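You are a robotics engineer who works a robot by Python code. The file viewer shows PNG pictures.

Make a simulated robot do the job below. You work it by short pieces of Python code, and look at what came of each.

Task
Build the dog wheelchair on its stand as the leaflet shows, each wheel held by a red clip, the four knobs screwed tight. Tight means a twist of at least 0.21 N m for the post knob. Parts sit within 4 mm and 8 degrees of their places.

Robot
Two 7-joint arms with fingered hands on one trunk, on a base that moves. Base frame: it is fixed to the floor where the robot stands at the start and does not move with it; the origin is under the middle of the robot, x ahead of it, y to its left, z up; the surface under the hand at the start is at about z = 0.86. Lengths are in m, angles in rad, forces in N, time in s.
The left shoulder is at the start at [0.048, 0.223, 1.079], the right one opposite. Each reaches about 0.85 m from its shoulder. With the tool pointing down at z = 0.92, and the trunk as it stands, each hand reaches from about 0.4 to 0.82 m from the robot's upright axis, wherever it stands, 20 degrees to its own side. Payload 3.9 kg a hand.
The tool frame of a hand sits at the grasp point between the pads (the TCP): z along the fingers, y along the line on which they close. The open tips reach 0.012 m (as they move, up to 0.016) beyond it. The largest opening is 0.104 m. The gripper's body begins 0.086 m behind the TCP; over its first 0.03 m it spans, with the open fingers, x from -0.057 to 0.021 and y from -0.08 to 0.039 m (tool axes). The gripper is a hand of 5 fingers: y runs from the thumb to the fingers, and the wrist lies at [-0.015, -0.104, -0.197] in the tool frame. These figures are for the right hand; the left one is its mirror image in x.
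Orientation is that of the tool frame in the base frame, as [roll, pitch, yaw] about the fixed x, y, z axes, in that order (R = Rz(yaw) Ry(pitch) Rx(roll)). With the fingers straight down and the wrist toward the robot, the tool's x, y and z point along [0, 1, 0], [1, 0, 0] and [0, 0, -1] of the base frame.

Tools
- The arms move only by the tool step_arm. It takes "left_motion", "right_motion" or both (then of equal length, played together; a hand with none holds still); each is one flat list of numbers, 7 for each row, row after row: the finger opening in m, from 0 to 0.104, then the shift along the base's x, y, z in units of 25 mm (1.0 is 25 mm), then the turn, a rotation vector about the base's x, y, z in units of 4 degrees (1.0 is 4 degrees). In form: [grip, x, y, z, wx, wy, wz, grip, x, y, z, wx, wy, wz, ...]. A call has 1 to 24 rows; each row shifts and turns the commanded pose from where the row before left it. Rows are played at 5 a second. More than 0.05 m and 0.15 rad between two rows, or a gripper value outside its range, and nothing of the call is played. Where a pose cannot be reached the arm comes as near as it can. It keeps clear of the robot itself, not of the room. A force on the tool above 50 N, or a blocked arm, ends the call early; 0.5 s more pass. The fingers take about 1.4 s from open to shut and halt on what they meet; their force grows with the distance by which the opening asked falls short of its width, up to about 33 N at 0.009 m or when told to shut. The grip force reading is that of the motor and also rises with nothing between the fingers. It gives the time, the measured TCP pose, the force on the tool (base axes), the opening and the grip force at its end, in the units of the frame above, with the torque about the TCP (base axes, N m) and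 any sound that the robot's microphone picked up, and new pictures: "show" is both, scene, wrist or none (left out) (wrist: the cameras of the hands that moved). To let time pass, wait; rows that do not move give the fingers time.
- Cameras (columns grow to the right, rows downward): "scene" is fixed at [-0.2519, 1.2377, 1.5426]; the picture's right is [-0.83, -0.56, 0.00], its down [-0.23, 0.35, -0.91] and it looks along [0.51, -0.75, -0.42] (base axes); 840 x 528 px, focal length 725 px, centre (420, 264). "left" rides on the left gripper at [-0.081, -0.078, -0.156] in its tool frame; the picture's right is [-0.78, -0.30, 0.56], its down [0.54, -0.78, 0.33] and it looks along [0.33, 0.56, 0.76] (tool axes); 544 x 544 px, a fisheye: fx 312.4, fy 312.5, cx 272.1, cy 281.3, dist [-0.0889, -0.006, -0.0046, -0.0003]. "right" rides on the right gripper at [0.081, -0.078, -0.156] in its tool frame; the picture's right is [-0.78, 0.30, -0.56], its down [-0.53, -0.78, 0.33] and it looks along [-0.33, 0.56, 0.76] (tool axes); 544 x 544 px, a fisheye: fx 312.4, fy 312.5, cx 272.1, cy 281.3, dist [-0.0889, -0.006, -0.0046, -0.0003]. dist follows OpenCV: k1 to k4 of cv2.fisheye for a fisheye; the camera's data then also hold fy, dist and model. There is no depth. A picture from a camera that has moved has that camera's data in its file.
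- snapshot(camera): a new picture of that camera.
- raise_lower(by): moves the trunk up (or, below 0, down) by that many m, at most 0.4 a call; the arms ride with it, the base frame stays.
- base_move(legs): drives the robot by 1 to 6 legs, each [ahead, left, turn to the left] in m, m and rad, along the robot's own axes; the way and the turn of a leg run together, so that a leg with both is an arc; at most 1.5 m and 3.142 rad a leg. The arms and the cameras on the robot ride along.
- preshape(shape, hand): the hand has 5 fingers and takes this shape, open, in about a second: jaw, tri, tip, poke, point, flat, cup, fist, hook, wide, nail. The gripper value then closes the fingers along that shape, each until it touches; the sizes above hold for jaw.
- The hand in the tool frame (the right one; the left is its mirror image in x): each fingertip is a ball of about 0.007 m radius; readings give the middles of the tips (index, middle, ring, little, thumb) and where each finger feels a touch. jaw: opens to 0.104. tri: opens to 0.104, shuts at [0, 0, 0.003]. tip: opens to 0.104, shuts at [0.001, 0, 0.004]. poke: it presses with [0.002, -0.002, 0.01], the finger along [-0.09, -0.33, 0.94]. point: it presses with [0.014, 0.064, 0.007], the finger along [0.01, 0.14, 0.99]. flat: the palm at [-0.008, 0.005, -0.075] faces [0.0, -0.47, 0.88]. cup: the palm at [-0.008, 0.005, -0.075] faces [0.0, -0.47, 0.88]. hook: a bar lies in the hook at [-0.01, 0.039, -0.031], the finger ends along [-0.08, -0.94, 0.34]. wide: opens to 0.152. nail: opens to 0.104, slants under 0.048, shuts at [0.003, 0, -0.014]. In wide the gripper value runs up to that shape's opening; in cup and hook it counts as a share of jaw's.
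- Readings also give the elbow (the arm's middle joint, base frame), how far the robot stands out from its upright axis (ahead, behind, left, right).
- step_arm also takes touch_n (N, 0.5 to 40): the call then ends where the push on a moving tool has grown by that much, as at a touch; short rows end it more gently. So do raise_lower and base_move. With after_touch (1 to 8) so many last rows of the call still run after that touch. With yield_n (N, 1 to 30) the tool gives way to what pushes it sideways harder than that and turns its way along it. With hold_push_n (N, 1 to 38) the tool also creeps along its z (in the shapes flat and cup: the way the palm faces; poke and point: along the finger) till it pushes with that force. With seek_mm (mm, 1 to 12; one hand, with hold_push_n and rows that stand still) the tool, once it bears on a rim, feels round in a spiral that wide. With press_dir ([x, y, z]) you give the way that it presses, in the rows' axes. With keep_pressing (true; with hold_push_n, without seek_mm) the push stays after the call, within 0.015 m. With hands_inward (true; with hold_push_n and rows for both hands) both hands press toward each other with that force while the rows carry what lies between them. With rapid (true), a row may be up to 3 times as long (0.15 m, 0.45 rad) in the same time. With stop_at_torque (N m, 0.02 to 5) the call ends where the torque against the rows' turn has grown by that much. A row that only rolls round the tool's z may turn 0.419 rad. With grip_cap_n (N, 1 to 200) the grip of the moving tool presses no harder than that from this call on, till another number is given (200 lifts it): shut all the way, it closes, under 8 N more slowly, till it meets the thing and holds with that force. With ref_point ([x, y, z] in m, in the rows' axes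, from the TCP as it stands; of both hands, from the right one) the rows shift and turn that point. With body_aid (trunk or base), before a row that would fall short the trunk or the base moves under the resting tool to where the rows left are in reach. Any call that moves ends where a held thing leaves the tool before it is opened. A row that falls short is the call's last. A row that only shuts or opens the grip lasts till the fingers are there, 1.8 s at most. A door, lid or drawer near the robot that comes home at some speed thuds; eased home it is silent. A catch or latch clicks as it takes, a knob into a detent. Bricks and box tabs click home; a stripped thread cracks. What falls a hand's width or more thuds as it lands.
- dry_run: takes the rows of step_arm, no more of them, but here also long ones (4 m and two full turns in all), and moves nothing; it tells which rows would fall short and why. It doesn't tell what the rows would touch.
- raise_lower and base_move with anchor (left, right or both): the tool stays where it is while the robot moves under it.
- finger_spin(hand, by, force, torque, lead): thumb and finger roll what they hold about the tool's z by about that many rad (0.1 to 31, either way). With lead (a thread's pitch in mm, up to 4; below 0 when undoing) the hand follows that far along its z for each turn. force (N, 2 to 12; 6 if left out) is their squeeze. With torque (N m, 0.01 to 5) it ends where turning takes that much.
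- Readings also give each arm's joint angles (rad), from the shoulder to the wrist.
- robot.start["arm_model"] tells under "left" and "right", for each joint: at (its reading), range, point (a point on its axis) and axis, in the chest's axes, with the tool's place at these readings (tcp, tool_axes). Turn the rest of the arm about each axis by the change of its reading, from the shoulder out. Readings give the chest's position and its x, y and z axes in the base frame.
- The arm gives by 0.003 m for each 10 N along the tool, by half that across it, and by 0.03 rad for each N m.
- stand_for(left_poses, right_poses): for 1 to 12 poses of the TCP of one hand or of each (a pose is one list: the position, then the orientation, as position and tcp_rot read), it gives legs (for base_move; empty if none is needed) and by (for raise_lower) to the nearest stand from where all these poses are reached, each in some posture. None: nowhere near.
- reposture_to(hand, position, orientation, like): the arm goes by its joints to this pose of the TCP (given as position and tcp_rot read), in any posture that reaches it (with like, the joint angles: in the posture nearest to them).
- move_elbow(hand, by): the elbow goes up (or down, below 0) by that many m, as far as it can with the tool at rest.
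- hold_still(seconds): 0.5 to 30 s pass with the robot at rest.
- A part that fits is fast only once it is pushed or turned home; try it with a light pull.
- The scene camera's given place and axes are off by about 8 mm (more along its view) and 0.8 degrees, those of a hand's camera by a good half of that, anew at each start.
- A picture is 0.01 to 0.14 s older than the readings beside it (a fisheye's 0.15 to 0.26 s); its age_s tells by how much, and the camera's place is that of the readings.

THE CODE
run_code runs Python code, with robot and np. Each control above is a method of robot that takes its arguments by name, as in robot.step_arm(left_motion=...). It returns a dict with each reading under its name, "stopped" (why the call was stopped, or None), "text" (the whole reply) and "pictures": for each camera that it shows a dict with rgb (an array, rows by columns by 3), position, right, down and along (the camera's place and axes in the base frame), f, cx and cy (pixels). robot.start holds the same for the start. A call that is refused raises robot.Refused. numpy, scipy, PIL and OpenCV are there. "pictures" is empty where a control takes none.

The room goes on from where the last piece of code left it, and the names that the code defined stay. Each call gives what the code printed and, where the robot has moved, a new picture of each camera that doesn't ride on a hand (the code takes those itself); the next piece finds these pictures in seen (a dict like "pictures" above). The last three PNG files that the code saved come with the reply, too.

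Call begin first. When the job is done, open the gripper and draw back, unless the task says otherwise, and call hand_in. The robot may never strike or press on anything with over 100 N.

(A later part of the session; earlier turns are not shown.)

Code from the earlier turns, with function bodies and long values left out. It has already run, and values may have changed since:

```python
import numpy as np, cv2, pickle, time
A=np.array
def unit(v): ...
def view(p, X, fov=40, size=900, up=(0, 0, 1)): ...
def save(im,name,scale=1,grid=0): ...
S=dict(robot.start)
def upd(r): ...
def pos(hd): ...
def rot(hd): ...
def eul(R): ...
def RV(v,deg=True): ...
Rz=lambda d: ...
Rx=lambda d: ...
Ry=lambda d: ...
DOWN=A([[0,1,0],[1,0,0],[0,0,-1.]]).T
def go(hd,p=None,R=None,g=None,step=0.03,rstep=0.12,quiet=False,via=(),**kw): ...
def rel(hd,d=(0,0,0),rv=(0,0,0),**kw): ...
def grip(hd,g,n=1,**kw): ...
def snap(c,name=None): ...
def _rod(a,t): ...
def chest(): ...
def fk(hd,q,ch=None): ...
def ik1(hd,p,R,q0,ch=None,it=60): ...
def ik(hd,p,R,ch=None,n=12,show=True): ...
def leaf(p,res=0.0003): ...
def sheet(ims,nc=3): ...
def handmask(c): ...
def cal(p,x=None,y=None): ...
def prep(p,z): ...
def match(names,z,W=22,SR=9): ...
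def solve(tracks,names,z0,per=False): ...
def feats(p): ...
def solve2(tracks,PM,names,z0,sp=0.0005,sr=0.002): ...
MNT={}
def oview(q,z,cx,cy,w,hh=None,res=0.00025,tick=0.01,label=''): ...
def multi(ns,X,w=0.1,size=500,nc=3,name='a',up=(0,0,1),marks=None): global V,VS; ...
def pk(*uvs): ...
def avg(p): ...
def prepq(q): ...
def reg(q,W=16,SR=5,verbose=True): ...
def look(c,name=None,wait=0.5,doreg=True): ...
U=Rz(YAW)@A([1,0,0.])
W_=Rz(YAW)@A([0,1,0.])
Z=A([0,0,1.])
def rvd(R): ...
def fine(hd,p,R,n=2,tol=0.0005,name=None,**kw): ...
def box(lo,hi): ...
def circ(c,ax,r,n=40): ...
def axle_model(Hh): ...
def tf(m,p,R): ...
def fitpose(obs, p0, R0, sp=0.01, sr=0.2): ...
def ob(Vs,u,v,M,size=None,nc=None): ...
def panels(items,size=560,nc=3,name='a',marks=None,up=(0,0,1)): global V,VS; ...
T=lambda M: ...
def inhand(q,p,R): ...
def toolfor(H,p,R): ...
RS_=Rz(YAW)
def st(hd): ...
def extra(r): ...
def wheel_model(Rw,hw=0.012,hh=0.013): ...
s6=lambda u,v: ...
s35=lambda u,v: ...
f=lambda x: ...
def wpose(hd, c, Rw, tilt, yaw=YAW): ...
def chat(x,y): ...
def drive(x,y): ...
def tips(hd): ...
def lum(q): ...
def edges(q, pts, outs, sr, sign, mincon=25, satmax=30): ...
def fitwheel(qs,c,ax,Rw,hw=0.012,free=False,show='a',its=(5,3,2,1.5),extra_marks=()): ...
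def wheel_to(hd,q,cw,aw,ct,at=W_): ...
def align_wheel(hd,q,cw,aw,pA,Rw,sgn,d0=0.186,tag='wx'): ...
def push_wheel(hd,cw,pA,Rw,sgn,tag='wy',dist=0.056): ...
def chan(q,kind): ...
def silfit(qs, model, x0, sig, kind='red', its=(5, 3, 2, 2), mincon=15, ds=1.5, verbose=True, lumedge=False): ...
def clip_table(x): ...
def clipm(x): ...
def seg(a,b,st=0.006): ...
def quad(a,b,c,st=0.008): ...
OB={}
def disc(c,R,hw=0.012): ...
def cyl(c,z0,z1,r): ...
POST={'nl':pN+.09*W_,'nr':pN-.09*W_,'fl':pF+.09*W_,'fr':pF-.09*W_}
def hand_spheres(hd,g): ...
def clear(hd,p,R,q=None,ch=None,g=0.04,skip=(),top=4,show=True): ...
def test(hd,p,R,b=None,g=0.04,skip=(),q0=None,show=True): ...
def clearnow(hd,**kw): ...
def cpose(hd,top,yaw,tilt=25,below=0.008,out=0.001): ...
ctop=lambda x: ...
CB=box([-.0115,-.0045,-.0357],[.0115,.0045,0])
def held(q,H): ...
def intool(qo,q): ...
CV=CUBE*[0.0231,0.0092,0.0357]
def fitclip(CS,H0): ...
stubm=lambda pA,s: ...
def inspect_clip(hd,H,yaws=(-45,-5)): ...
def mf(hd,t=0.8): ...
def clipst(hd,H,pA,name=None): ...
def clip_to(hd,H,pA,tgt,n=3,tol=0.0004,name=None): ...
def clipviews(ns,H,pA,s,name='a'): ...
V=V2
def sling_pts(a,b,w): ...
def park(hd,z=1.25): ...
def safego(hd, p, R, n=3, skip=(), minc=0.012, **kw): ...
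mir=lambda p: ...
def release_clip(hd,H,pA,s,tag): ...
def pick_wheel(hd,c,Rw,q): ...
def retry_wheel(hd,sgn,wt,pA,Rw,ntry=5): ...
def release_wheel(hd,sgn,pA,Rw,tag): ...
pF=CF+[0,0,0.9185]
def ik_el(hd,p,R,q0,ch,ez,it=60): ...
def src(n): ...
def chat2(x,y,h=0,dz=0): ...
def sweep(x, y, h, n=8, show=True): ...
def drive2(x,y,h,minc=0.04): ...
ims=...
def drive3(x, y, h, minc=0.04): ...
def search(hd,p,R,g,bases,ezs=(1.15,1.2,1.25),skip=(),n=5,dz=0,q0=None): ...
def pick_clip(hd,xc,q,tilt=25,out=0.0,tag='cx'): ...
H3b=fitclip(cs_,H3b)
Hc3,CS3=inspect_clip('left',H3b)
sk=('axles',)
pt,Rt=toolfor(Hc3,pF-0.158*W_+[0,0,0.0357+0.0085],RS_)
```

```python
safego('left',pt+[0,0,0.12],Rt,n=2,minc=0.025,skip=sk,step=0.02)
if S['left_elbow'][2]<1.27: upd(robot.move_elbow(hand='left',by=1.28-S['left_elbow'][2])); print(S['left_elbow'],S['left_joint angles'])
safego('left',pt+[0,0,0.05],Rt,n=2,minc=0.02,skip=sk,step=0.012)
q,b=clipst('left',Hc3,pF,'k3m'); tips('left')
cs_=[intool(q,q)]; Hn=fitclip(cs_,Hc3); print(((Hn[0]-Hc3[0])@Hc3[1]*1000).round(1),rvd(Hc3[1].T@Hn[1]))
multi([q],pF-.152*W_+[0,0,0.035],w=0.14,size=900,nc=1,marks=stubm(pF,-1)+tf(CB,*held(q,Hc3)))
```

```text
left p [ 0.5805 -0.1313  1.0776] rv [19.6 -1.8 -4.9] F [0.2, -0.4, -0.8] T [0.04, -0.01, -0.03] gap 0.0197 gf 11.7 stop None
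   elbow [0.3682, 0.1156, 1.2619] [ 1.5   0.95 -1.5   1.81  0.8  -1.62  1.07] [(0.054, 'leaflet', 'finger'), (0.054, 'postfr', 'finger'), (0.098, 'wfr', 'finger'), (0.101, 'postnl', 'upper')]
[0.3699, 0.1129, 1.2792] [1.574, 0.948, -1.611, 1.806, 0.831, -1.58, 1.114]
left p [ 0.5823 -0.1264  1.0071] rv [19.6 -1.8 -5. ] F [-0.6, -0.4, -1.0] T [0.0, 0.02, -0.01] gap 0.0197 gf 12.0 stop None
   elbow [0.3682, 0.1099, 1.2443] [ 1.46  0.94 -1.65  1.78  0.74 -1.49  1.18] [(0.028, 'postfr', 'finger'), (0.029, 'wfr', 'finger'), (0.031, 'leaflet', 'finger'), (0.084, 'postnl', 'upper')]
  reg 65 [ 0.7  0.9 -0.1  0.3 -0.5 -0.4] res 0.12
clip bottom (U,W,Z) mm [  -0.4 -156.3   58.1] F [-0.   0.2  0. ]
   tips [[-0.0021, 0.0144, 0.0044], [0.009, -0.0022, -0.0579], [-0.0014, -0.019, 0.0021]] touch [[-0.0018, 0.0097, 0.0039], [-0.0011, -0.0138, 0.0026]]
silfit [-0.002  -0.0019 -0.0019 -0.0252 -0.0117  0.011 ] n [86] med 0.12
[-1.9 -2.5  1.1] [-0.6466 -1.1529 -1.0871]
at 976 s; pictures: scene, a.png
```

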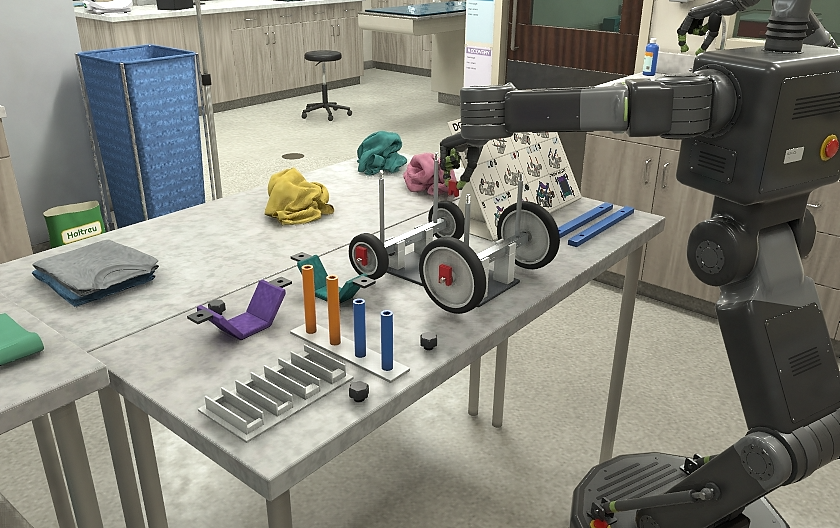

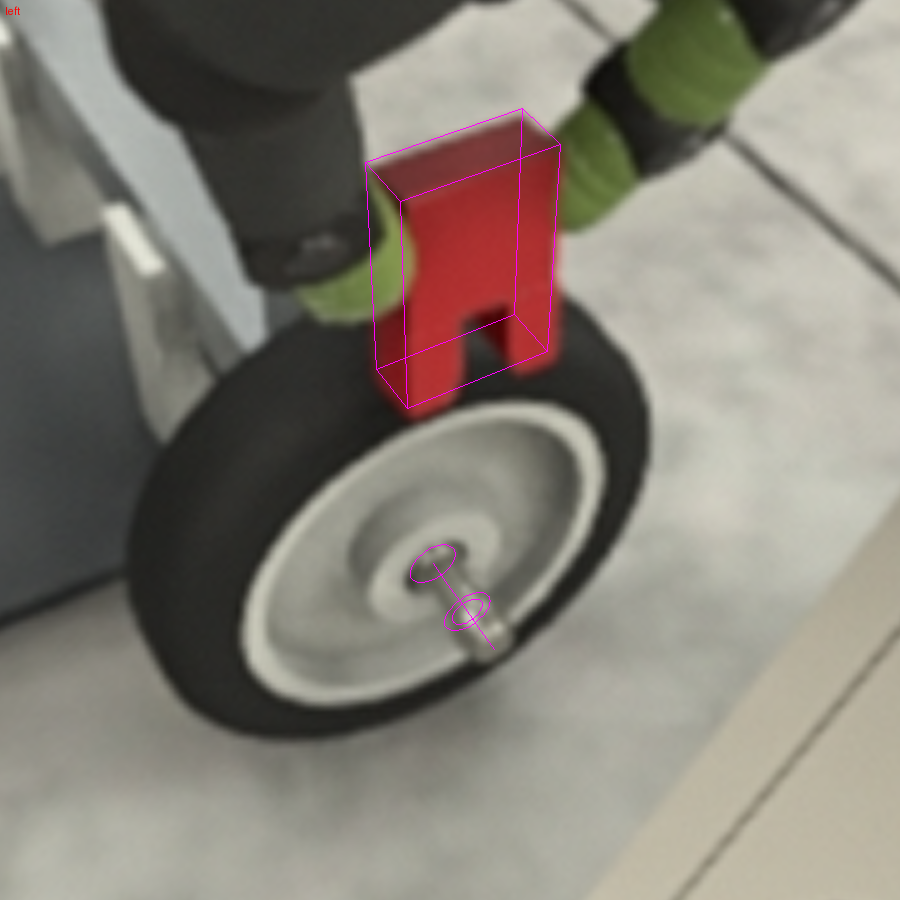

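```python
def fitclip2(CS,H0,s=(.0015,.0006,.0003)):
    # dilation d absorbs the blur of the red edge
    def mod(x):
        c=CV.mean(0); V_=c+(CV-c)+np.sign(CV-c)*x[6]
        return V_@(RV(x[3:6],False)@H0[1]).T+H0[0]+x[:3]
    x=silfit(CS,mod,np.zeros(7),list(s)+[.03]*3+[.0005],its=(3,2,2))
    return H0[0]+x[:3],RV(x[3:6],False)@H0[1]
Hn=fitclip2([intool(q,q)],Hc3); print(((Hn[0]-Hc3[0])@Hc3[1]*1000).round(1),rvd(Hc3[1].T@Hn[1]))
pt,Rt=toolfor(Hn,pF-0.0008*U-0.158*W_+[0,0,0.0357+0.0085],RS_)
r=rel('left',pt-q['TP'],rvd(Rt@q['TR'].T),step=0.005,touch_n=2,quiet=True); print(r['stopped'])
q,b=clipst('left',Hn,pF,'k3n'); tips('left'); clearnow('left',skip=sk); print(S['left_elbow'])
Hn2=fitclip2([intool(q,q)],Hn); print(((Hn2[0]-Hn[0])@Hn[1]*1000).round(1),rvd(Hn[1].T@Hn2[1]))
multi([q],pF-.152*W_+[0,0,0.015],w=0.08,size=800,nc=1,marks=stubm(pF,-1)+tf(CB,*held(q,Hn)))
```

```text
silfit [-0.001  -0.0009  0.0001 -0.0171 -0.0158  0.0081  0.0001] n [87] med 0.11
[-0.8 -0.9 -0.5] [-0.8867 -0.7716 -0.7776]
None
  reg 52 [-0.  -0.2 -0.2 -0.2 -0.3  0.3] res 0.10
clip bottom (U,W,Z) mm [   0.5 -158.6    8.6] F [-0.1  0.  -0.2]
   tips [[-0.0021, 0.0144, 0.0044], [0.009, -0.0022, -0.0579], [-0.0014, -0.019, 0.0021]] touch [[-0.0014, 0.0104, 0.0038], [-0.0009, -0.0144, 0.0013]]
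   clear [(0.002, 'wfr', 'finger'), (0.017, 'leaflet', 'hand'), (0.028, 'postfr', 'finger'), (0.058, 'postnr', 'fore')]
[0.3735, 0.0995, 1.2268]
silfit [ 0.0005  0.0002 -0.     -0.0151 -0.0037  0.0065  0.0002] n [85] med 0.11
[0.2 0.4 0.2] [-0.1962 -0.6833 -0.6559]
at 980 s; pictures: scene, a.png
```

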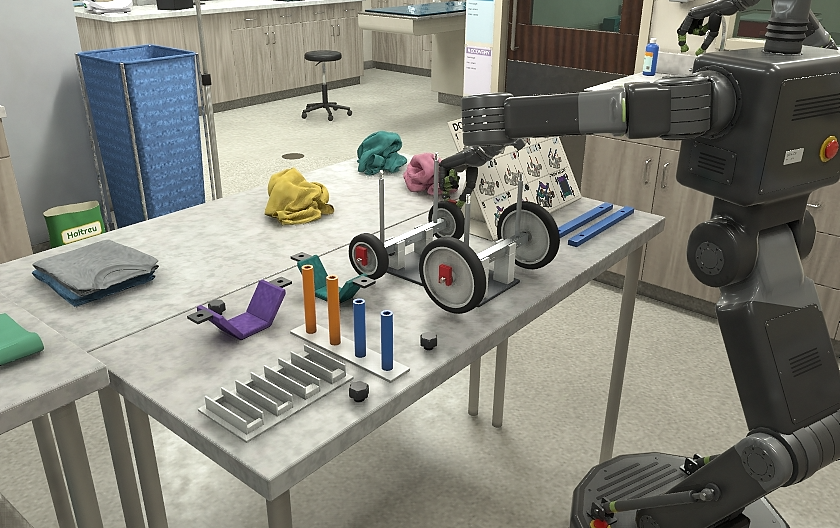

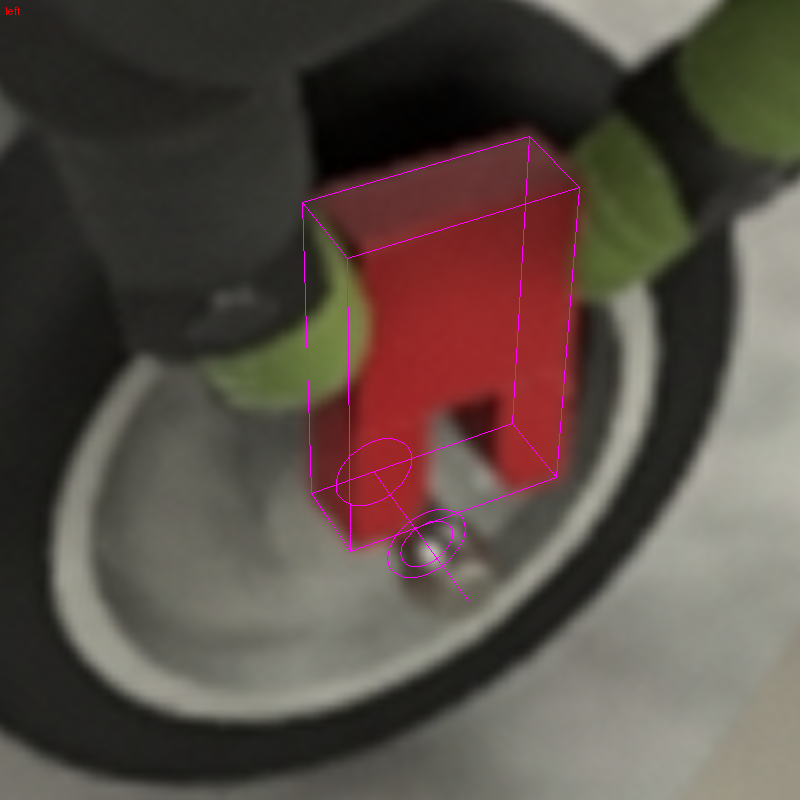

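```python
Hn=Hn2
q,b=clipst('left',Hn,pF)
r=rel('left',RS_@(A([-0.001,-0.154,0.007])-b),step=0.002,touch_n=2,quiet=True); print(r['stopped'])
q,b=clip_to('left',Hn,pF,[-0.0009,-0.1523,0.0062],name='k3o'); tips('left')
multi([q],pF-.152*W_+[0,0,0.015],w=0.08,size=800,nc=1,marks=stubm(pF,-1)+tf(CB,*held(q,Hn)))
```

```text
reg 53 [ 0.  -0.2 -0.4 -0.4 -0.3 -0.2] res 0.10
clip bottom (U,W,Z) mm [   1.1 -158.4    8.7] F [ 0.1 -0.2  0. ]
None
  reg 56 [ 0.2  0.5 -0.3 -0.  -0.6  0.4] res 0.12
clip bottom (U,W,Z) mm [  -1.2 -154.     7.2] F [-0.1 -0.1  0. ]
  reg 51 [-0.3  0.2  0.1  0.1 -0.3  0.7] res 0.11
clip bottom (U,W,Z) mm [  -0.6 -151.7    6.2] F [-0.2 -1.9 -0.1]
  reg 49 [ 0.5  0.4  0.5  0.1 -0.1  0.1] res 0.13
clip bottom (U,W,Z) mm [  -1.2 -152.9    6.9] F [ 0.2 -0.5 -0.2]
  reg 54 [-0.   0.2  0.   0.1 -0.3  0.6] res 0.12
clip bottom (U,W,Z) mm [  -0.8 -152.9    5.7] F [-0.  -0.6 -0.1]
   tips [[-0.0021, 0.0144, 0.0044], [0.009, -0.0022, -0.0579], [-0.0023, -0.0186, 0.0022]] touch [[-0.0016, 0.0101, 0.0039], [-0.0015, -0.0139, 0.0033]]
at 987 s; pictures: scene, a.png
```

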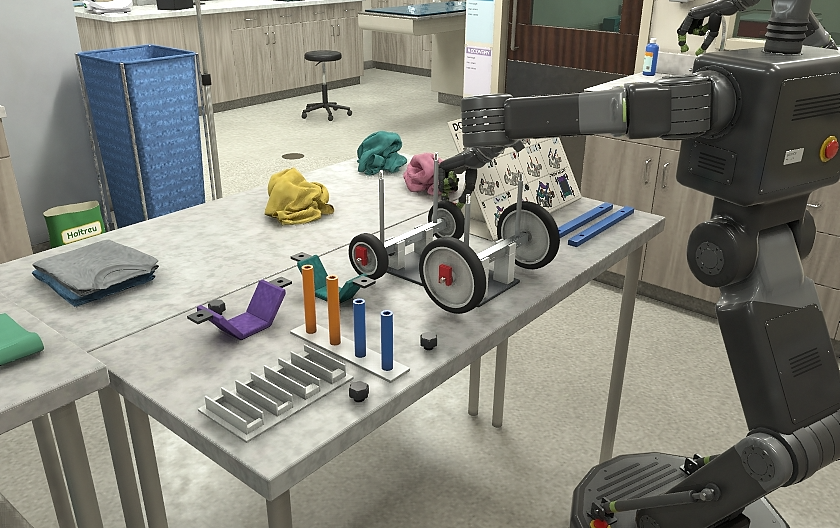

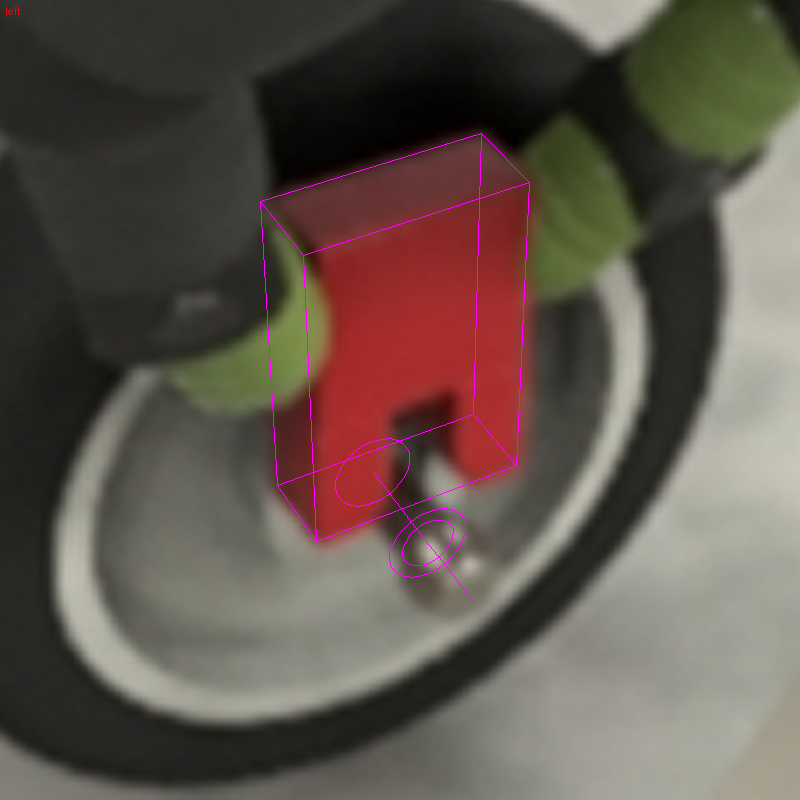

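```python
S.pop('heard',None)
r=rel('left',[0,0,-0.020]+0.0005*W_,step=0.001,touch_n=4); print(S.get('heard'))
q,b=clipst('left',Hn,pF,'k3p'); tips('left'); clearnow('left',skip=sk)
multi([q],pF-.152*W_+[0,0,0.01],w=0.08,size=800,nc=1,marks=stubm(pF,-1)+tf(CB,*held(q,Hn)))
```

```text
> heard: snap
  > stopped in row 19 (left hand): the force on the tool changed by as much as was asked; the commanded pose now lies on the row's line, as far along as the tool got
left p [ 0.5828 -0.1247  0.9406] rv [20.9 -0.6 -4.7] F [-0.9, -3.0, 0.0] T [-0.01, 0.0, 0.03] gap 0.0183 gf 12.1 stop stopped in row 19 (left hand): the force on the tool changed by as much as was asked; the commanded pose now lies on the row's line, as far along as the tool got
snap
  reg 46 [-0.8  0.2 -0.2 -0.2 -0.1  0.4] res 0.08
clip bottom (U,W,Z) mm [  -0.8 -154.    -9.5] F [-0.5 -2.6  0.8]
   tips [[-0.0019, 0.013, 0.0041], [0.009, -0.0022, -0.0579], [-0.0005, -0.02, 0.0026]] touch [[-0.0016, 0.0084, 0.0041], [-0.0014, -0.0147, 0.0024]]
   clear [(-0.001, 'wfr', 'finger'), (0.018, 'leaflet', 'hand'), (0.025, 'postfr', 'finger'), (0.046, 'postnr', 'fore')]
at 992 s; pictures: scene, a.png
```

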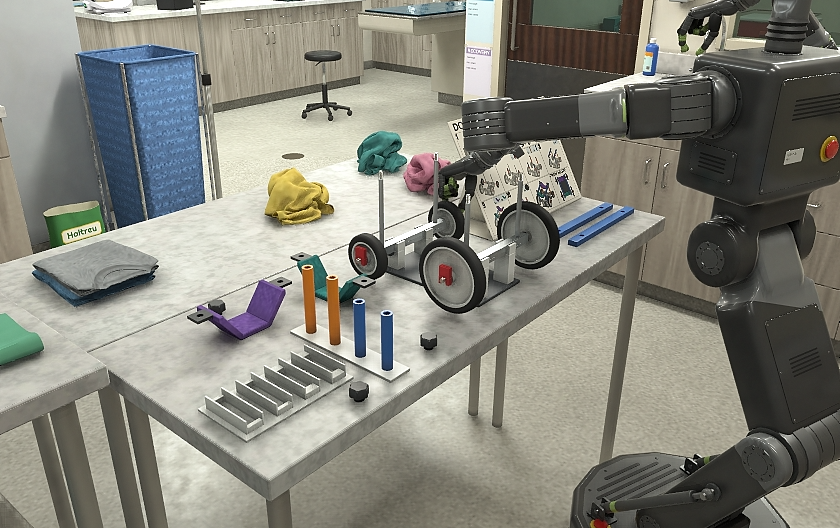

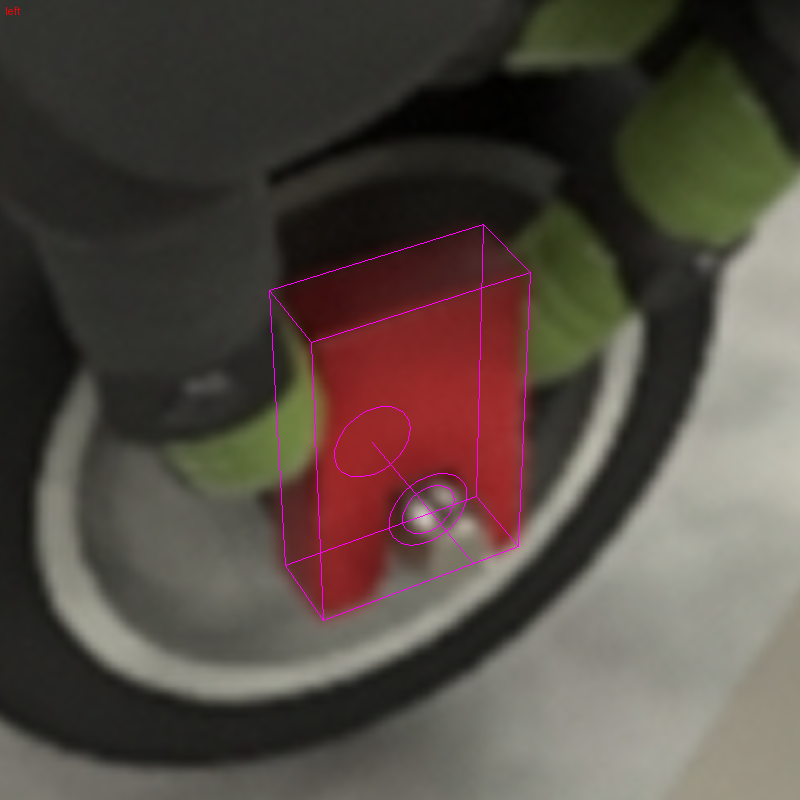

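```python
rel('left',[0,0,0.0022],quiet=True); clipst('left',Hn,pF)
rel('left',[0,0,-0.0012],quiet=True)
grip('left',0.037,quiet=True)
r=rel('left',-0.006*W_+[0,0,0.008],step=0.004,touch_n=3,quiet=True); print(r['stopped'])
r=rel('left',[0,0,0.045],step=0.008,touch_n=3); q=look('left','k3q')
multi([q],pF-.152*W_+[0,0,0.01],w=0.12,size=700,nc=1,marks=stubm(pF,-1))
safego('left',pos('left')+[-0.02,0,0.2],rot('left'),n=3,minc=0.02,skip=sk,step=0.02)
```

```text
reg 48 [-0.5 -0.3 -0.1 -0.  -0.3  0.7] res 0.10
clip bottom (U,W,Z) mm [  -0.8 -153.7   -8.9] F [ 0.3 -2.6 -0.6]
None
left p [ 0.5813 -0.1279  0.9926] rv [20.9 -0.3 -4.7] F [0.3, 0.6, 0.0] T [0.02, 0.02, 0.0] gap 0.0378 gf 0.0 stop None
  reg 58 [-0.4 -0.2  0.1 -0.  -0.2  0.8] res 0.10
left p [ 0.5596 -0.1288  1.1906] rv [20.9 -0.3 -4.7] F [0.1, 0.2, 0.7] T [0.0, 0.0, 0.0] gap 0.0378 gf 0.1 stop None
   elbow [0.367, 0.108, 1.3128] [ 1.8   0.92 -1.5   1.8   1.02 -1.83  0.96] [(0.108, 'postfr', 'finger'), (0.111, 'leaflet', 'finger'), (0.149, 'postnl', 'upper'), (0.187, 'postnr', 'upper')]
at 1004 s; pictures: scene, a.png
```

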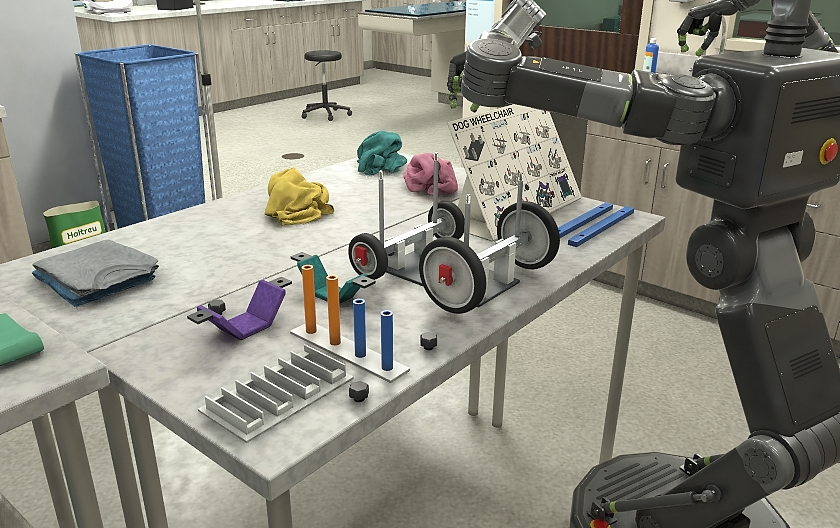

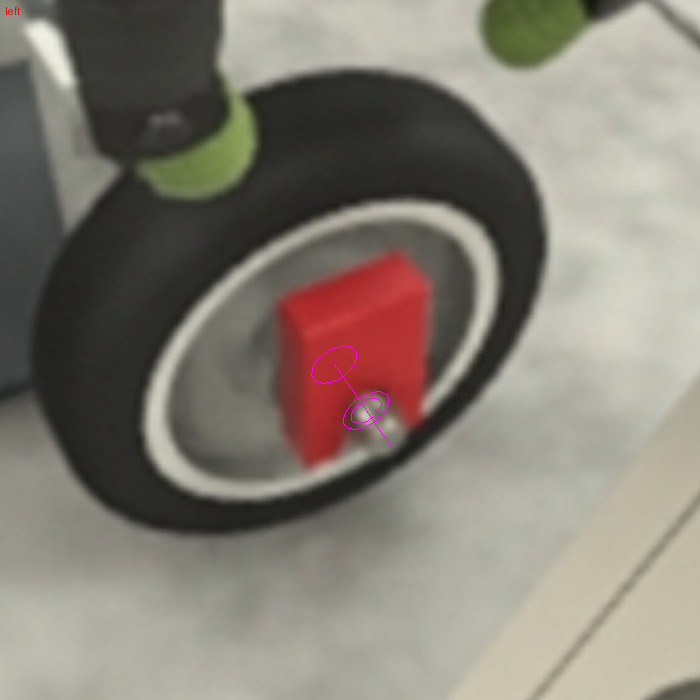

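```python
OB['cf']=np.vstack([cyl(pF+s*0.152*W_,0.908,0.945,0.012) for s in(-1,1)]+[seg(pF+s*0.15*W_,pF+s*0.167*W_) for s in(-1,1)])
go('left',[0.50,-0.02,1.27],Rz(-30)@DOWN,quiet=True)
Lc=A([0.555,-0.40,0.99]); nL=unit(-np.cos(np.radians(30))*U+0.5*Z)
# put the right camera 0.33 m in front of the leaflet
t_,Rm=MNT['right']; camp=Lc+0.30*nL
al=-nL; rt=unit(np.cross(al,Z)); dn=np.cross(al,rt); Rc_=np.stack([rt,dn,al],1)
best=[]
for roll in(-40,-20,0,20,40):
  for pit in(0,15,30):
    Rt=Rc_@Rx(pit)@Rz(roll)@Rm.T; pt=camp-Rt@t_
    e,m,c=test('right',pt,Rt,None,0.02,show=False); best.append((round(e,3),round(m,2),c[0],roll,pit,pt.round(2)))
for b_ in best: print(b_)
```

```text
(np.float64(0.0), np.float64(0.67), (0.087, 'leaflet', 'finger'), -40, 0, array([ 0.44, -0.41,  1.03]))
(np.float64(0.0), np.float64(0.65), (0.091, 'leaflet', 'finger'), -40, 15, array([ 0.46, -0.41,  1.07]))
(np.float64(0.0), np.float64(0.64), (0.099, 'table', 'upper'), -40, 30, array([ 0.48, -0.41,  1.11]))
(np.float64(0.0), np.float64(0.64), (0.087, 'leaflet', 'finger'), -20, 0, array([ 0.44, -0.4 ,  1.02]))
(np.float64(0.0), np.float64(0.66), (0.081, 'table', 'upper'), -20, 15, array([ 0.46, -0.4 ,  1.06]))
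(np.float64(0.0), np.float64(0.67), (0.067, 'table', 'upper'), -20, 30, array([ 0.48, -0.4 ,  1.11]))
(np.float64(0.0), np.float64(0.62), (0.064, 'table', 'upper'), 0, 0, array([ 0.44, -0.39,  1.02]))
(np.float64(0.0), np.float64(0.64), (0.051, 'table', 'upper'), 0, 15, array([ 0.46, -0.39,  1.06]))
(np.float64(0.0), np.float64(0.54), (0.042, 'table', 'upper'), 0, 30, array([ 0.48, -0.39,  1.11]))
(np.float64(0.0), np.float64(0.62), (0.038, 'table', 'upper'), 20, 0, array([ 0.44, -0.38,  1.02]))
(np.float64(0.0), np.float64(0.51), (0.029, 'table', 'upper'), 20, 15, array([ 0.47, -0.38,  1.06]))
(np.float64(0.0), np.float64(0.38), (0.027, 'table', 'upper'), 20, 30, array([ 0.48, -0.38,  1.11]))
(np.float64(0.0), np.float64(0.48), (0.021, 'table', 'upper'), 40, 0, array([ 0.44, -0.37,  1.03]))
(np.float64(0.0), np.float64(0.36), (0.019, 'table', 'upper'), 40, 15, array([ 0.47, -0.37,  1.07]))
(np.float64(0.0), np.float64(0.2), (0.026, 'table', 'upper'), 40, 30, array([ 0.48, -0.37,  1.12]))
at 1006 s; pictures: scene
```

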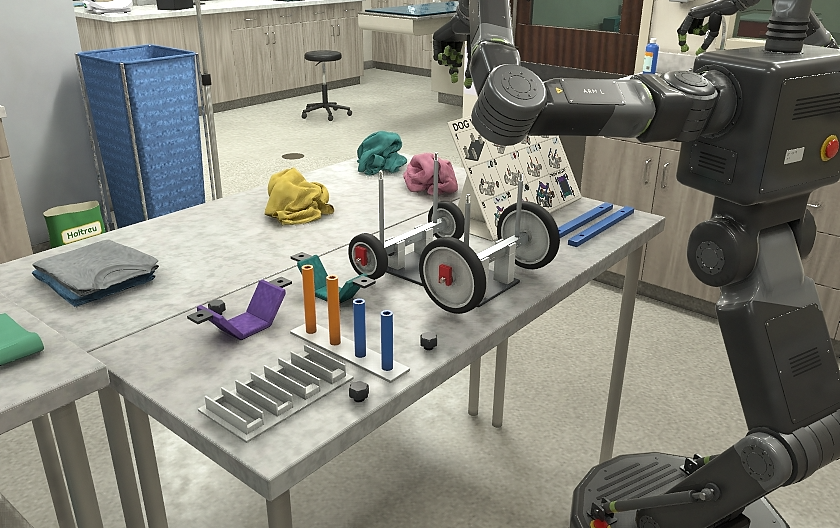

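```python
st('left'); st('right'); print(S['robot x, y, heading'])
Rt=Rc_@Rx(15)@Rz(-40)@Rm.T; pt=camp-Rt@t_
safego('right',pt+[-0.05,0,0.12],Rt,n=3,minc=0.04)
safego('right',pt,Rt,n=2,minc=0.04,step=0.02)
q=look('right','leaf2')
v=view(q,Lc,75,1400); save(v['rgb'],'a')
```

```text
left p [ 0.5051 -0.0207  1.267 ] rv [  0.   -0.6 -29.9] F [-0.4, 0.7, -0.8] T [0.01, 0.02, 0.01] gap 0.0378 gf 0.1 stop None
right p [ 0.227  -0.6604  1.2785] rv [ -0.1 -12.   -1.1] F [-0.7, -0.6, 0.1] T [0.02, 0.03, -0.02] gap 0.0176 gf 0.0 stop None
[-0.0314, -0.2249, -0.444]
right p [ 0.4144 -0.4104  1.184 ] rv [  4.6 -38.2  13.6] F [-0.2, 0.5, 0.3] T [0.04, -0.03, 0.01] gap 0.0176 gf 0.0 stop None
   elbow [0.0484, -0.6528, 1.0954] [ 0.91  0.45 -0.79  2.13  0.51 -1.08  0.56] [(0.167, 'table', 'upper'), (0.195, 'leaflet', 'finger'), (0.265, 'railB', 'upper'), (0.295, 'railA', 'finger')]
right p [ 0.4654 -0.4108  1.0655] rv [  4.6 -38.1  13.7] F [-0.8, -0.2, 0.6] T [0.0, -0.01, -0.01] gap 0.0176 gf 0.2 stop None
   elbow [0.0277, -0.6219, 1.0474] [ 0.73  0.39 -0.87  1.87  0.35 -0.75  0.47] [(0.091, 'leaflet', 'finger'), (0.116, 'table', 'upper'), (0.183, 'railA', 'finger'), (0.206, 'railB', 'hand')]
  reg 31 [-1.2  1.  -0.6  0.4  1.   0.8] res 0.11
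at 1014 s; pictures: scene, a.png
```

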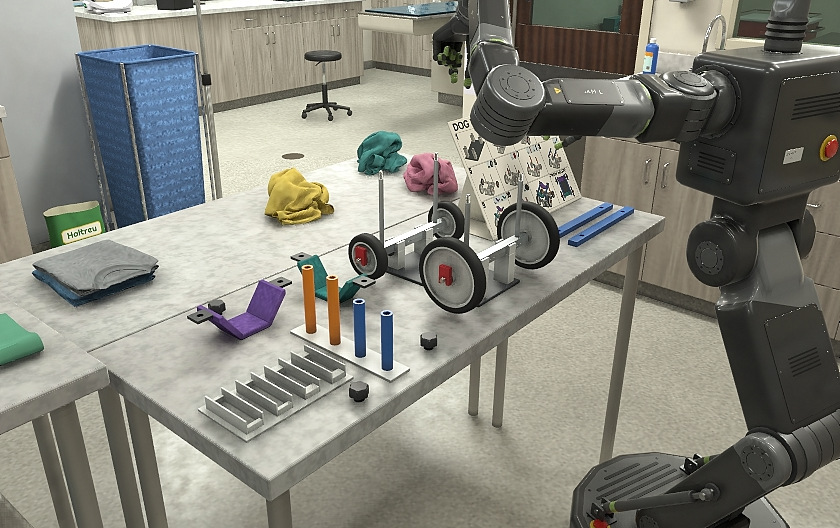

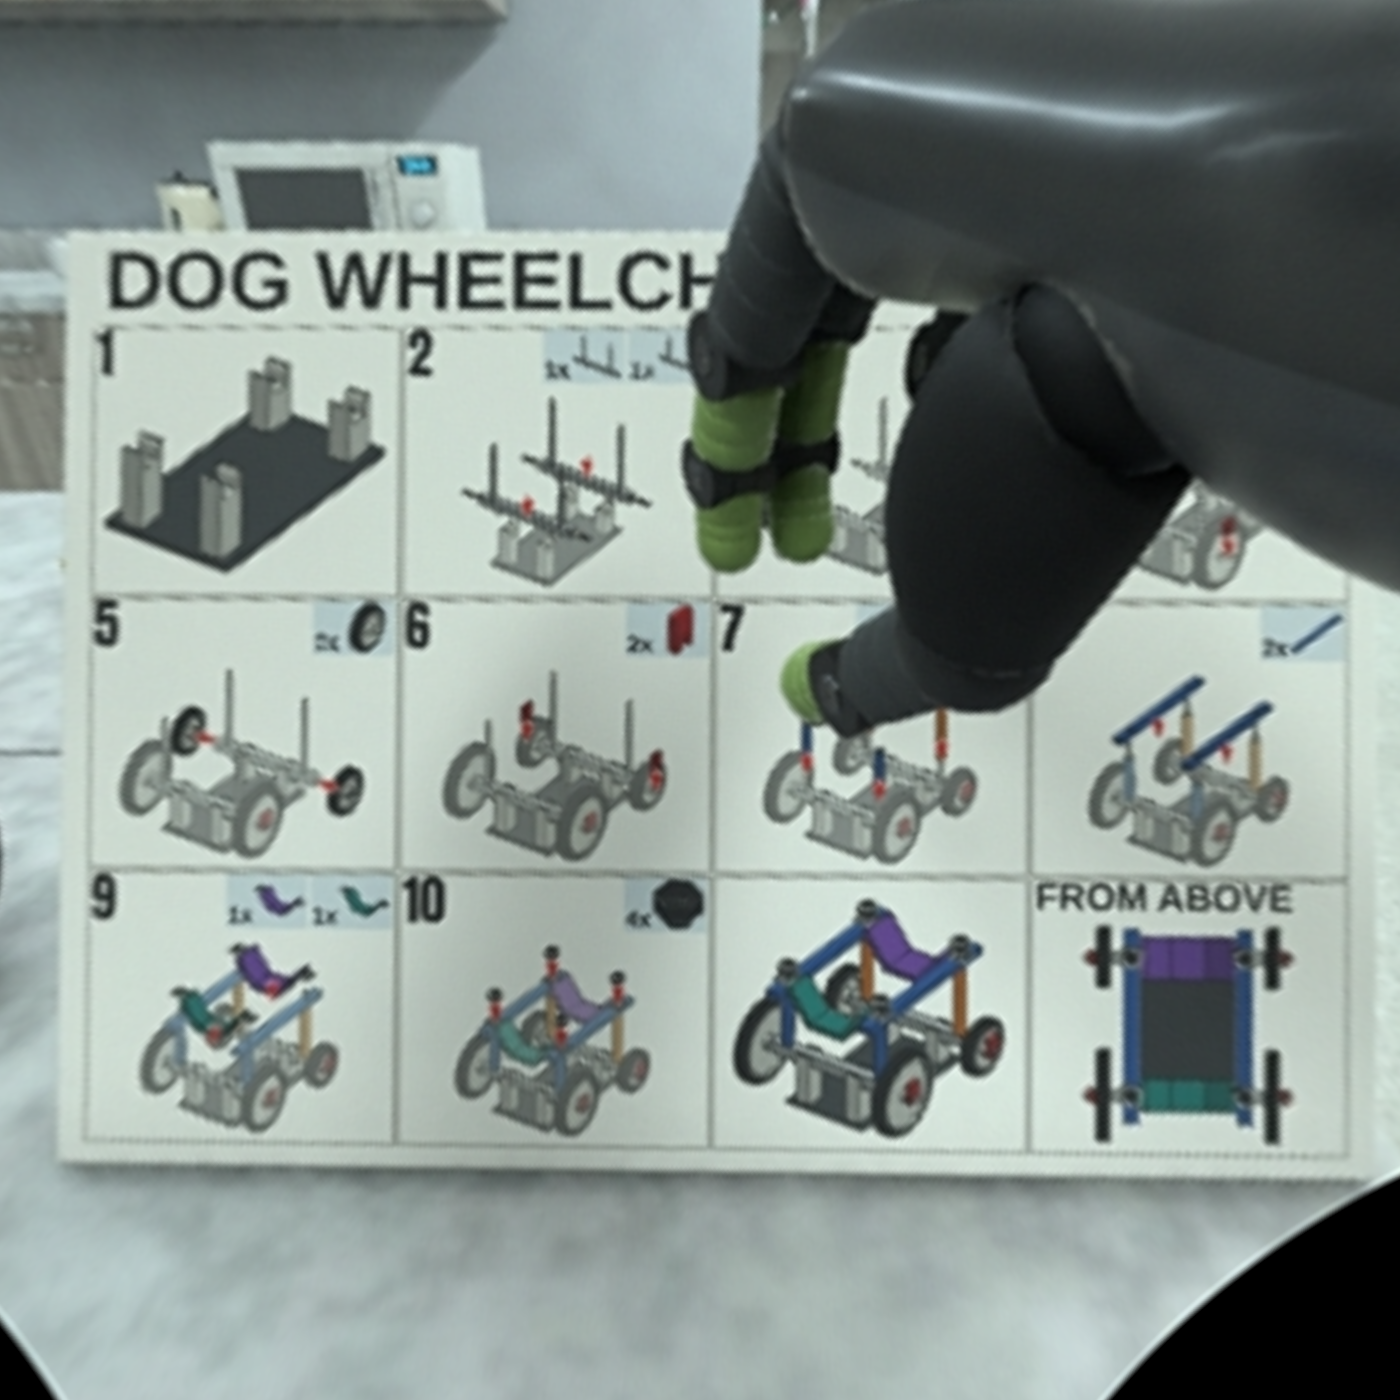

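```python
safego('right',A([0.40,-0.42,1.10]),Rz(-10)@DOWN,n=2,minc=0.04); look('right','ra0')
safego('right',A([0.38,-0.50,1.04]),Rz(-50)@DOWN,n=2,minc=0.04); look('right','ra1')
safego('right',A([0.36,-0.36,1.04]),Rz(30)@DOWN,n=2,minc=0.04); look('right','ra2')
go('right',[0.25,-0.58,1.28],Rz(0)@Ry(-12)@DOWN,via=[([0.33,-0.4,1.2],None)],quiet=True)
drive2(-0.03,0.12,0); park('left',1.28); park('right',1.28)
upd(robot.preshape(shape='tri',hand='left'))
multi(['ra0','ra1','ra2'],[0.345,-0.425,0.873],w=0.36,size=560,nc=3)
```

```text
right p [ 0.4012 -0.4209  1.0998] rv [-0.3 -0.  -9.9] F [-0.1, -0.3, 0.5] T [0.0, 0.01, 0.01] gap 0.0176 gf 0.0 stop None
   elbow [0.123, -0.6059, 1.1346] [ 1.1   0.22 -0.92  1.84  0.61 -1.79  0.84] [(0.153, 'leaflet', 'finger'), (0.183, 'table', 'upper'), (0.216, 'railA', 'finger'), (0.221, 'railB', 'upper')]
  reg 70 [-0.4  0.  -0.4  0.2  0.8  0.9] res 0.13
right p [ 0.3828 -0.497   1.0375] rv [  0.    0.2 -50.1] F [0.2, 0.7, -0.2] T [0.0, 0.01, -0.03] gap 0.0176 gf 0.1 stop None
   elbow [0.0949, -0.6106, 1.1025] [ 0.99  0.26 -0.97  1.8   0.34 -2.01  1.33] [(0.135, 'leaflet', 'finger'), (0.154, 'railA', 'finger'), (0.166, 'railB', 'finger'), (0.166, 'table', 'upper')]
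  reg 38 [-0.4 -0.6  0.3 -0.3  0.2 -0.9] res 0.12
right p [ 0.3566 -0.3601  1.0406] rv [ 0.   0.3 29.7] F [0.3, -0.1, 1.1] T [-0.02, 0.0, -0.01] gap 0.0176 gf 0.2 stop None
   elbow [0.086, -0.6313, 1.1121] [ 1.    0.33 -1.02  1.92  0.92 -1.44  0.34] [(0.154, 'railA', 'finger'), (0.158, 'railB', 'finger'), (0.161, 'leaflet', 'finger'), (0.169, 'table', 'finger')]
  reg 93 [-0.   0.6 -0.2  0.2 -0.1  0.5] res 0.13
{'left': ((0.167, 'postnl', 'finger'), [-0.03, -0.22, -3.63]), 'right': ((0.181, 'postnr', 'finger'), [-0.03, 0.12, 0.0])}
base [-0.0344, 0.1198, 0.006] None
left parked [0.3867 0.399  1.2778] elbow [0.0734, 0.6544, 1.2964] None
right parked [ 0.3831 -0.1592  1.2803] elbow [0.1324, -0.3894, 1.2276] None
at 1037 s; pictures: scene, a.png
```

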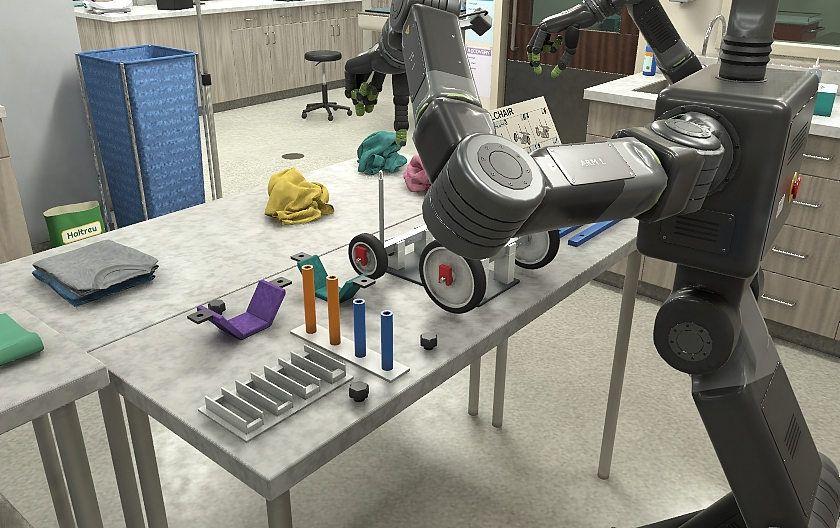

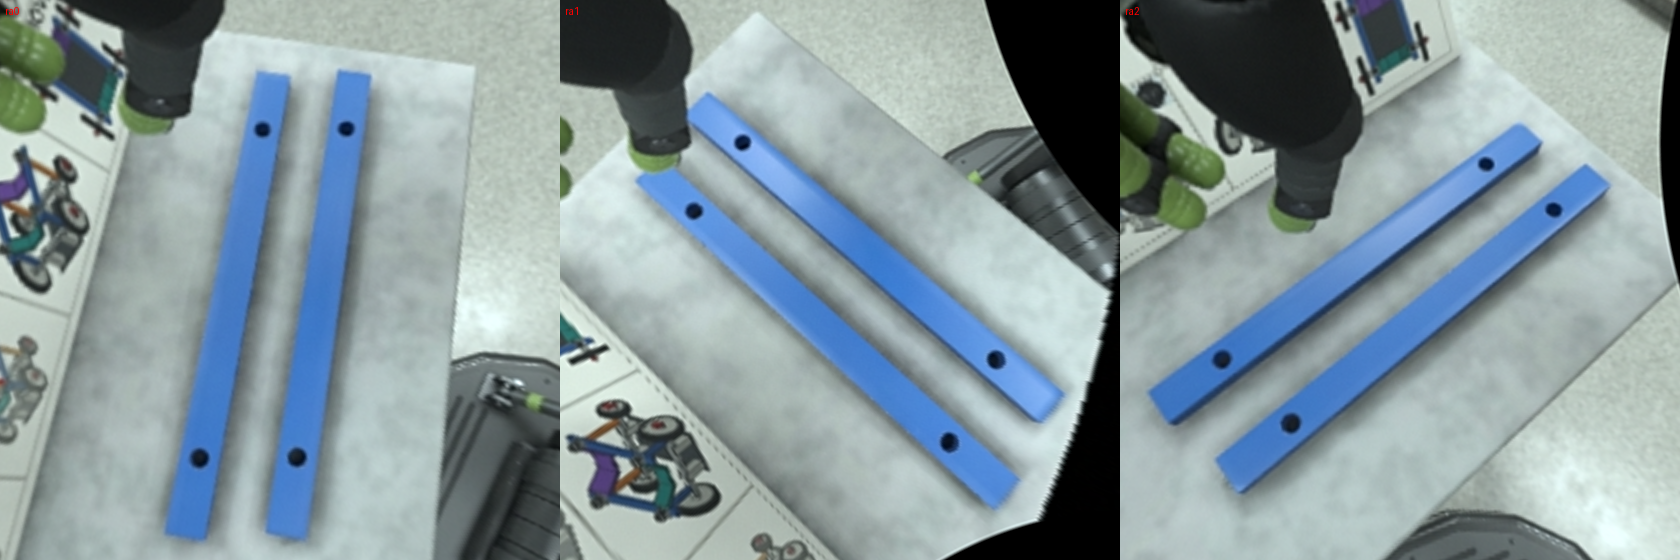

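```python
print(POST)
grip('left',0.034,quiet=True)
safego('right',A([0.33,-0.10,1.15]),Rz(10)@Ry(-25)@DOWN,n=2,minc=0.04); look('right','pa0')
safego('right',A([0.50,-0.08,1.15]),Rz(25)@Ry(-15)@DOWN,n=2,minc=0.04); look('right','pa1')
park('right',1.28)
safego('left',A([0.33,0.22,1.15]),Rz(-20)@Ry(-25)@DOWN,n=2,minc=0.04); look('left','pa2')
safego('left',A([0.52,0.2,1.15]),Rz(-45)@Ry(-15)@DOWN,n=2,minc=0.04); look('left','pa3')
PT={k:A([v[0],v[1],1.091]) for k,v in POST.items()}
def postm(p): return [circ(p,Z,0.003,16),circ(p-[0,0,0.002],Z,0.004,16),circ(p-[0,0,0.018],Z,0.0045,16),A([p,p-[0,0,0.04]])]
ims=[]
for k in('nl','nr','fl','fr'):
    multi(['pa0','pa1','pa2','pa3'],PT[k]-[0,0,0.008],w=0.04,size=360,nc=4,marks=postm(PT[k])); ims+=V
V=ims; VS=(360,4); save(sheet(ims,4),'a')
```

```text
{'nl': array([0.3844, 0.1405, 0.943 ]), 'nr': array([ 0.3666, -0.0387,  0.943 ]), 'fl': array([0.6036, 0.1187, 0.9165]), 'fr': array([ 0.5858, -0.0605,  0.9165])}
NOT GOING 2 0.019491524665036543 [(0.108, 'postnr', 'finger'), (0.156, 'wnr', 'finger'), (0.203, 'cn', 'finger'), (0.225, 'axles', 'finger')]
Traceback (most recent call last):
  File "code138", line 3, in <module>
    safego('right',A([0.33,-0.10,1.15]),Rz(10)@Ry(-25)@DOWN,n=2,minc=0.04); look('right','pa0')
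    ~~~~~~^^^^^^^^^^^^^^^^^^^^^^^^^^^^^^^^^^^^^^^^^^^^^^^^^^^^^^^^^^^^^^^^
  File "code72", line 16, in safego
    if err>0.003 or c[0][0]<-0.002 or (big and big[0][0]<minc): print('NOT GOING',k,err,c[:4]); raise RuntimeError('clearance')
                                                                                                ^^^^^^^^^^^^^^^^^^^^^^^^^^^^^^^
RuntimeError: clearance
at 1042 s; pictures: scene
```

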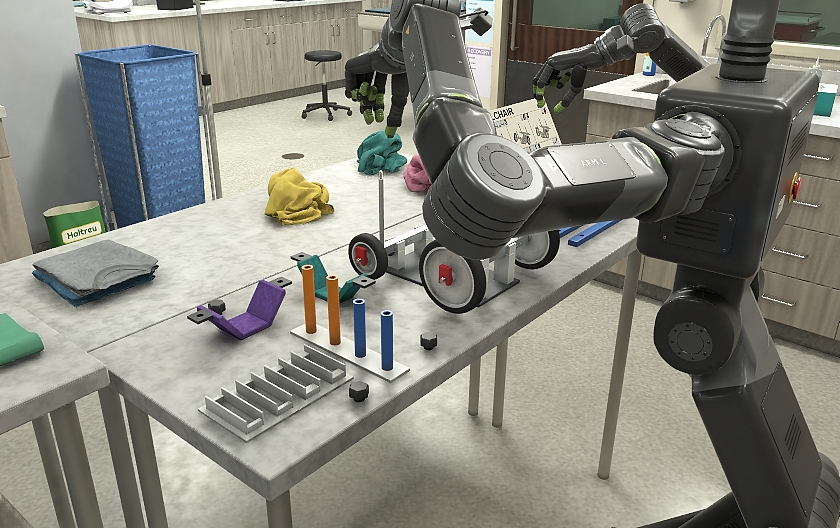

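```python
safego('right',A([0.41,-0.13,1.15]),Rz(30)@Ry(-25)@DOWN,n=2,minc=0.04); look('right','pa0')
safego('right',A([0.53,-0.08,1.16]),Rz(25)@Ry(-15)@DOWN,n=2,minc=0.04); look('right','pa1')
park('right',1.28)
safego('left',A([0.42,0.24,1.15]),Rz(-35)@Ry(-25)@DOWN,n=2,minc=0.04); look('left','pa2')
safego('left',A([0.54,0.2,1.16]),Rz(-45)@Ry(-15)@DOWN,n=2,minc=0.04); look('left','pa3')
PT={k:A([v[0],v[1],1.091]) for k,v in POST.items()}
def postm(p): return [circ(p,Z,0.003,16),circ(p-[0,0,0.002],Z,0.004,16),circ(p-[0,0,0.018],Z,0.0045,16),A([p,p-[0,0,0.04]])]
ims=[]
for k in('nl','nr','fl','fr'):
    multi(['pa0','pa1','pa2','pa3'],PT[k]-[0,0,0.008],w=0.04,size=360,nc=4,marks=postm(PT[k])); ims+=V
V=ims; VS=(360,4); save(sheet(ims,4),'a')
```

```text
right p [ 0.4103 -0.1304  1.1504] rv [  6.3 -24.3  29.3] F [-0.1, 0.1, 0.1] T [-0.04, 0.0, -0.04] gap 0.0176 gf 0.0 stop None
   elbow [0.0435, -0.4137, 1.1868] [ 0.46  1.26 -0.25  2.23  1.2  -0.87  0.3 ] [(0.102, 'postnr', 'finger'), (0.127, 'wnr', 'finger'), (0.17, 'postfr', 'finger'), (0.171, 'cn', 'finger')]
  reg 58 [-0.1 -0.1 -0.6 -0.2 -0.   1.2] res 0.11
right p [ 0.5296 -0.0804  1.1619] rv [  3.1 -15.   24.8] F [0.5, -1.0, -1.3] T [0.03, 0.01, 0.0] gap 0.0176 gf 0.0 stop None
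   elbow [0.2, -0.3169, 1.1557] [ 1.03  0.75 -0.61  1.79  0.99 -1.3   0.27] [(0.07, 'postfr', 'finger'), (0.145, 'leaflet', 'finger'), (0.151, 'postnr', 'finger'), (0.177, 'wnr', 'finger')]
  reg 166 [ 0.   1.  -0.9 -0.2  1.1 -0.4] res 0.11
right parked [ 0.3847 -0.1559  1.2787] elbow [0.1351, -0.3881, 1.2211] None
left p [0.4205 0.2391 1.1522] rv [ -7.3 -24.2 -34.5] F [-0.5, 0.4, -0.1] T [-0.01, -0.02, 0.0] gap 0.0341 gf 0.2 stop None
   elbow [0.1442, 0.6219, 1.2575] [ 1.49  1.08 -1.4   2.25  0.89 -0.8   0.82] [(0.108, 'postnl', 'finger'), (0.127, 'wnl', 'finger'), (0.168, 'cn', 'finger'), (0.188, 'axles', 'finger')]
  reg 110 [-0.1  0.5  0.4 -0.5  0.3 -0.1] res 0.12
left p [0.537  0.2006 1.1598] rv [ -5.7 -14.2 -44.5] F [-0.2, 0.1, -0.4] T [0.0, 0.03, -0.04] gap 0.0341 gf 0.0 stop None
   elbow [0.2364, 0.5411, 1.2813] [ 1.59  0.7  -1.44  1.61  1.46 -0.82  0.16] [(0.094, 'postfl', 'finger'), (0.155, 'postnl', 'finger'), (0.167, 'wnl', 'finger'), (0.191, 'wfl', 'finger')]
  reg 191 [-0.5  1.6  0.1  1.1  1.9 -0.2] res 0.14
at 1055 s; pictures: scene, a.png
```

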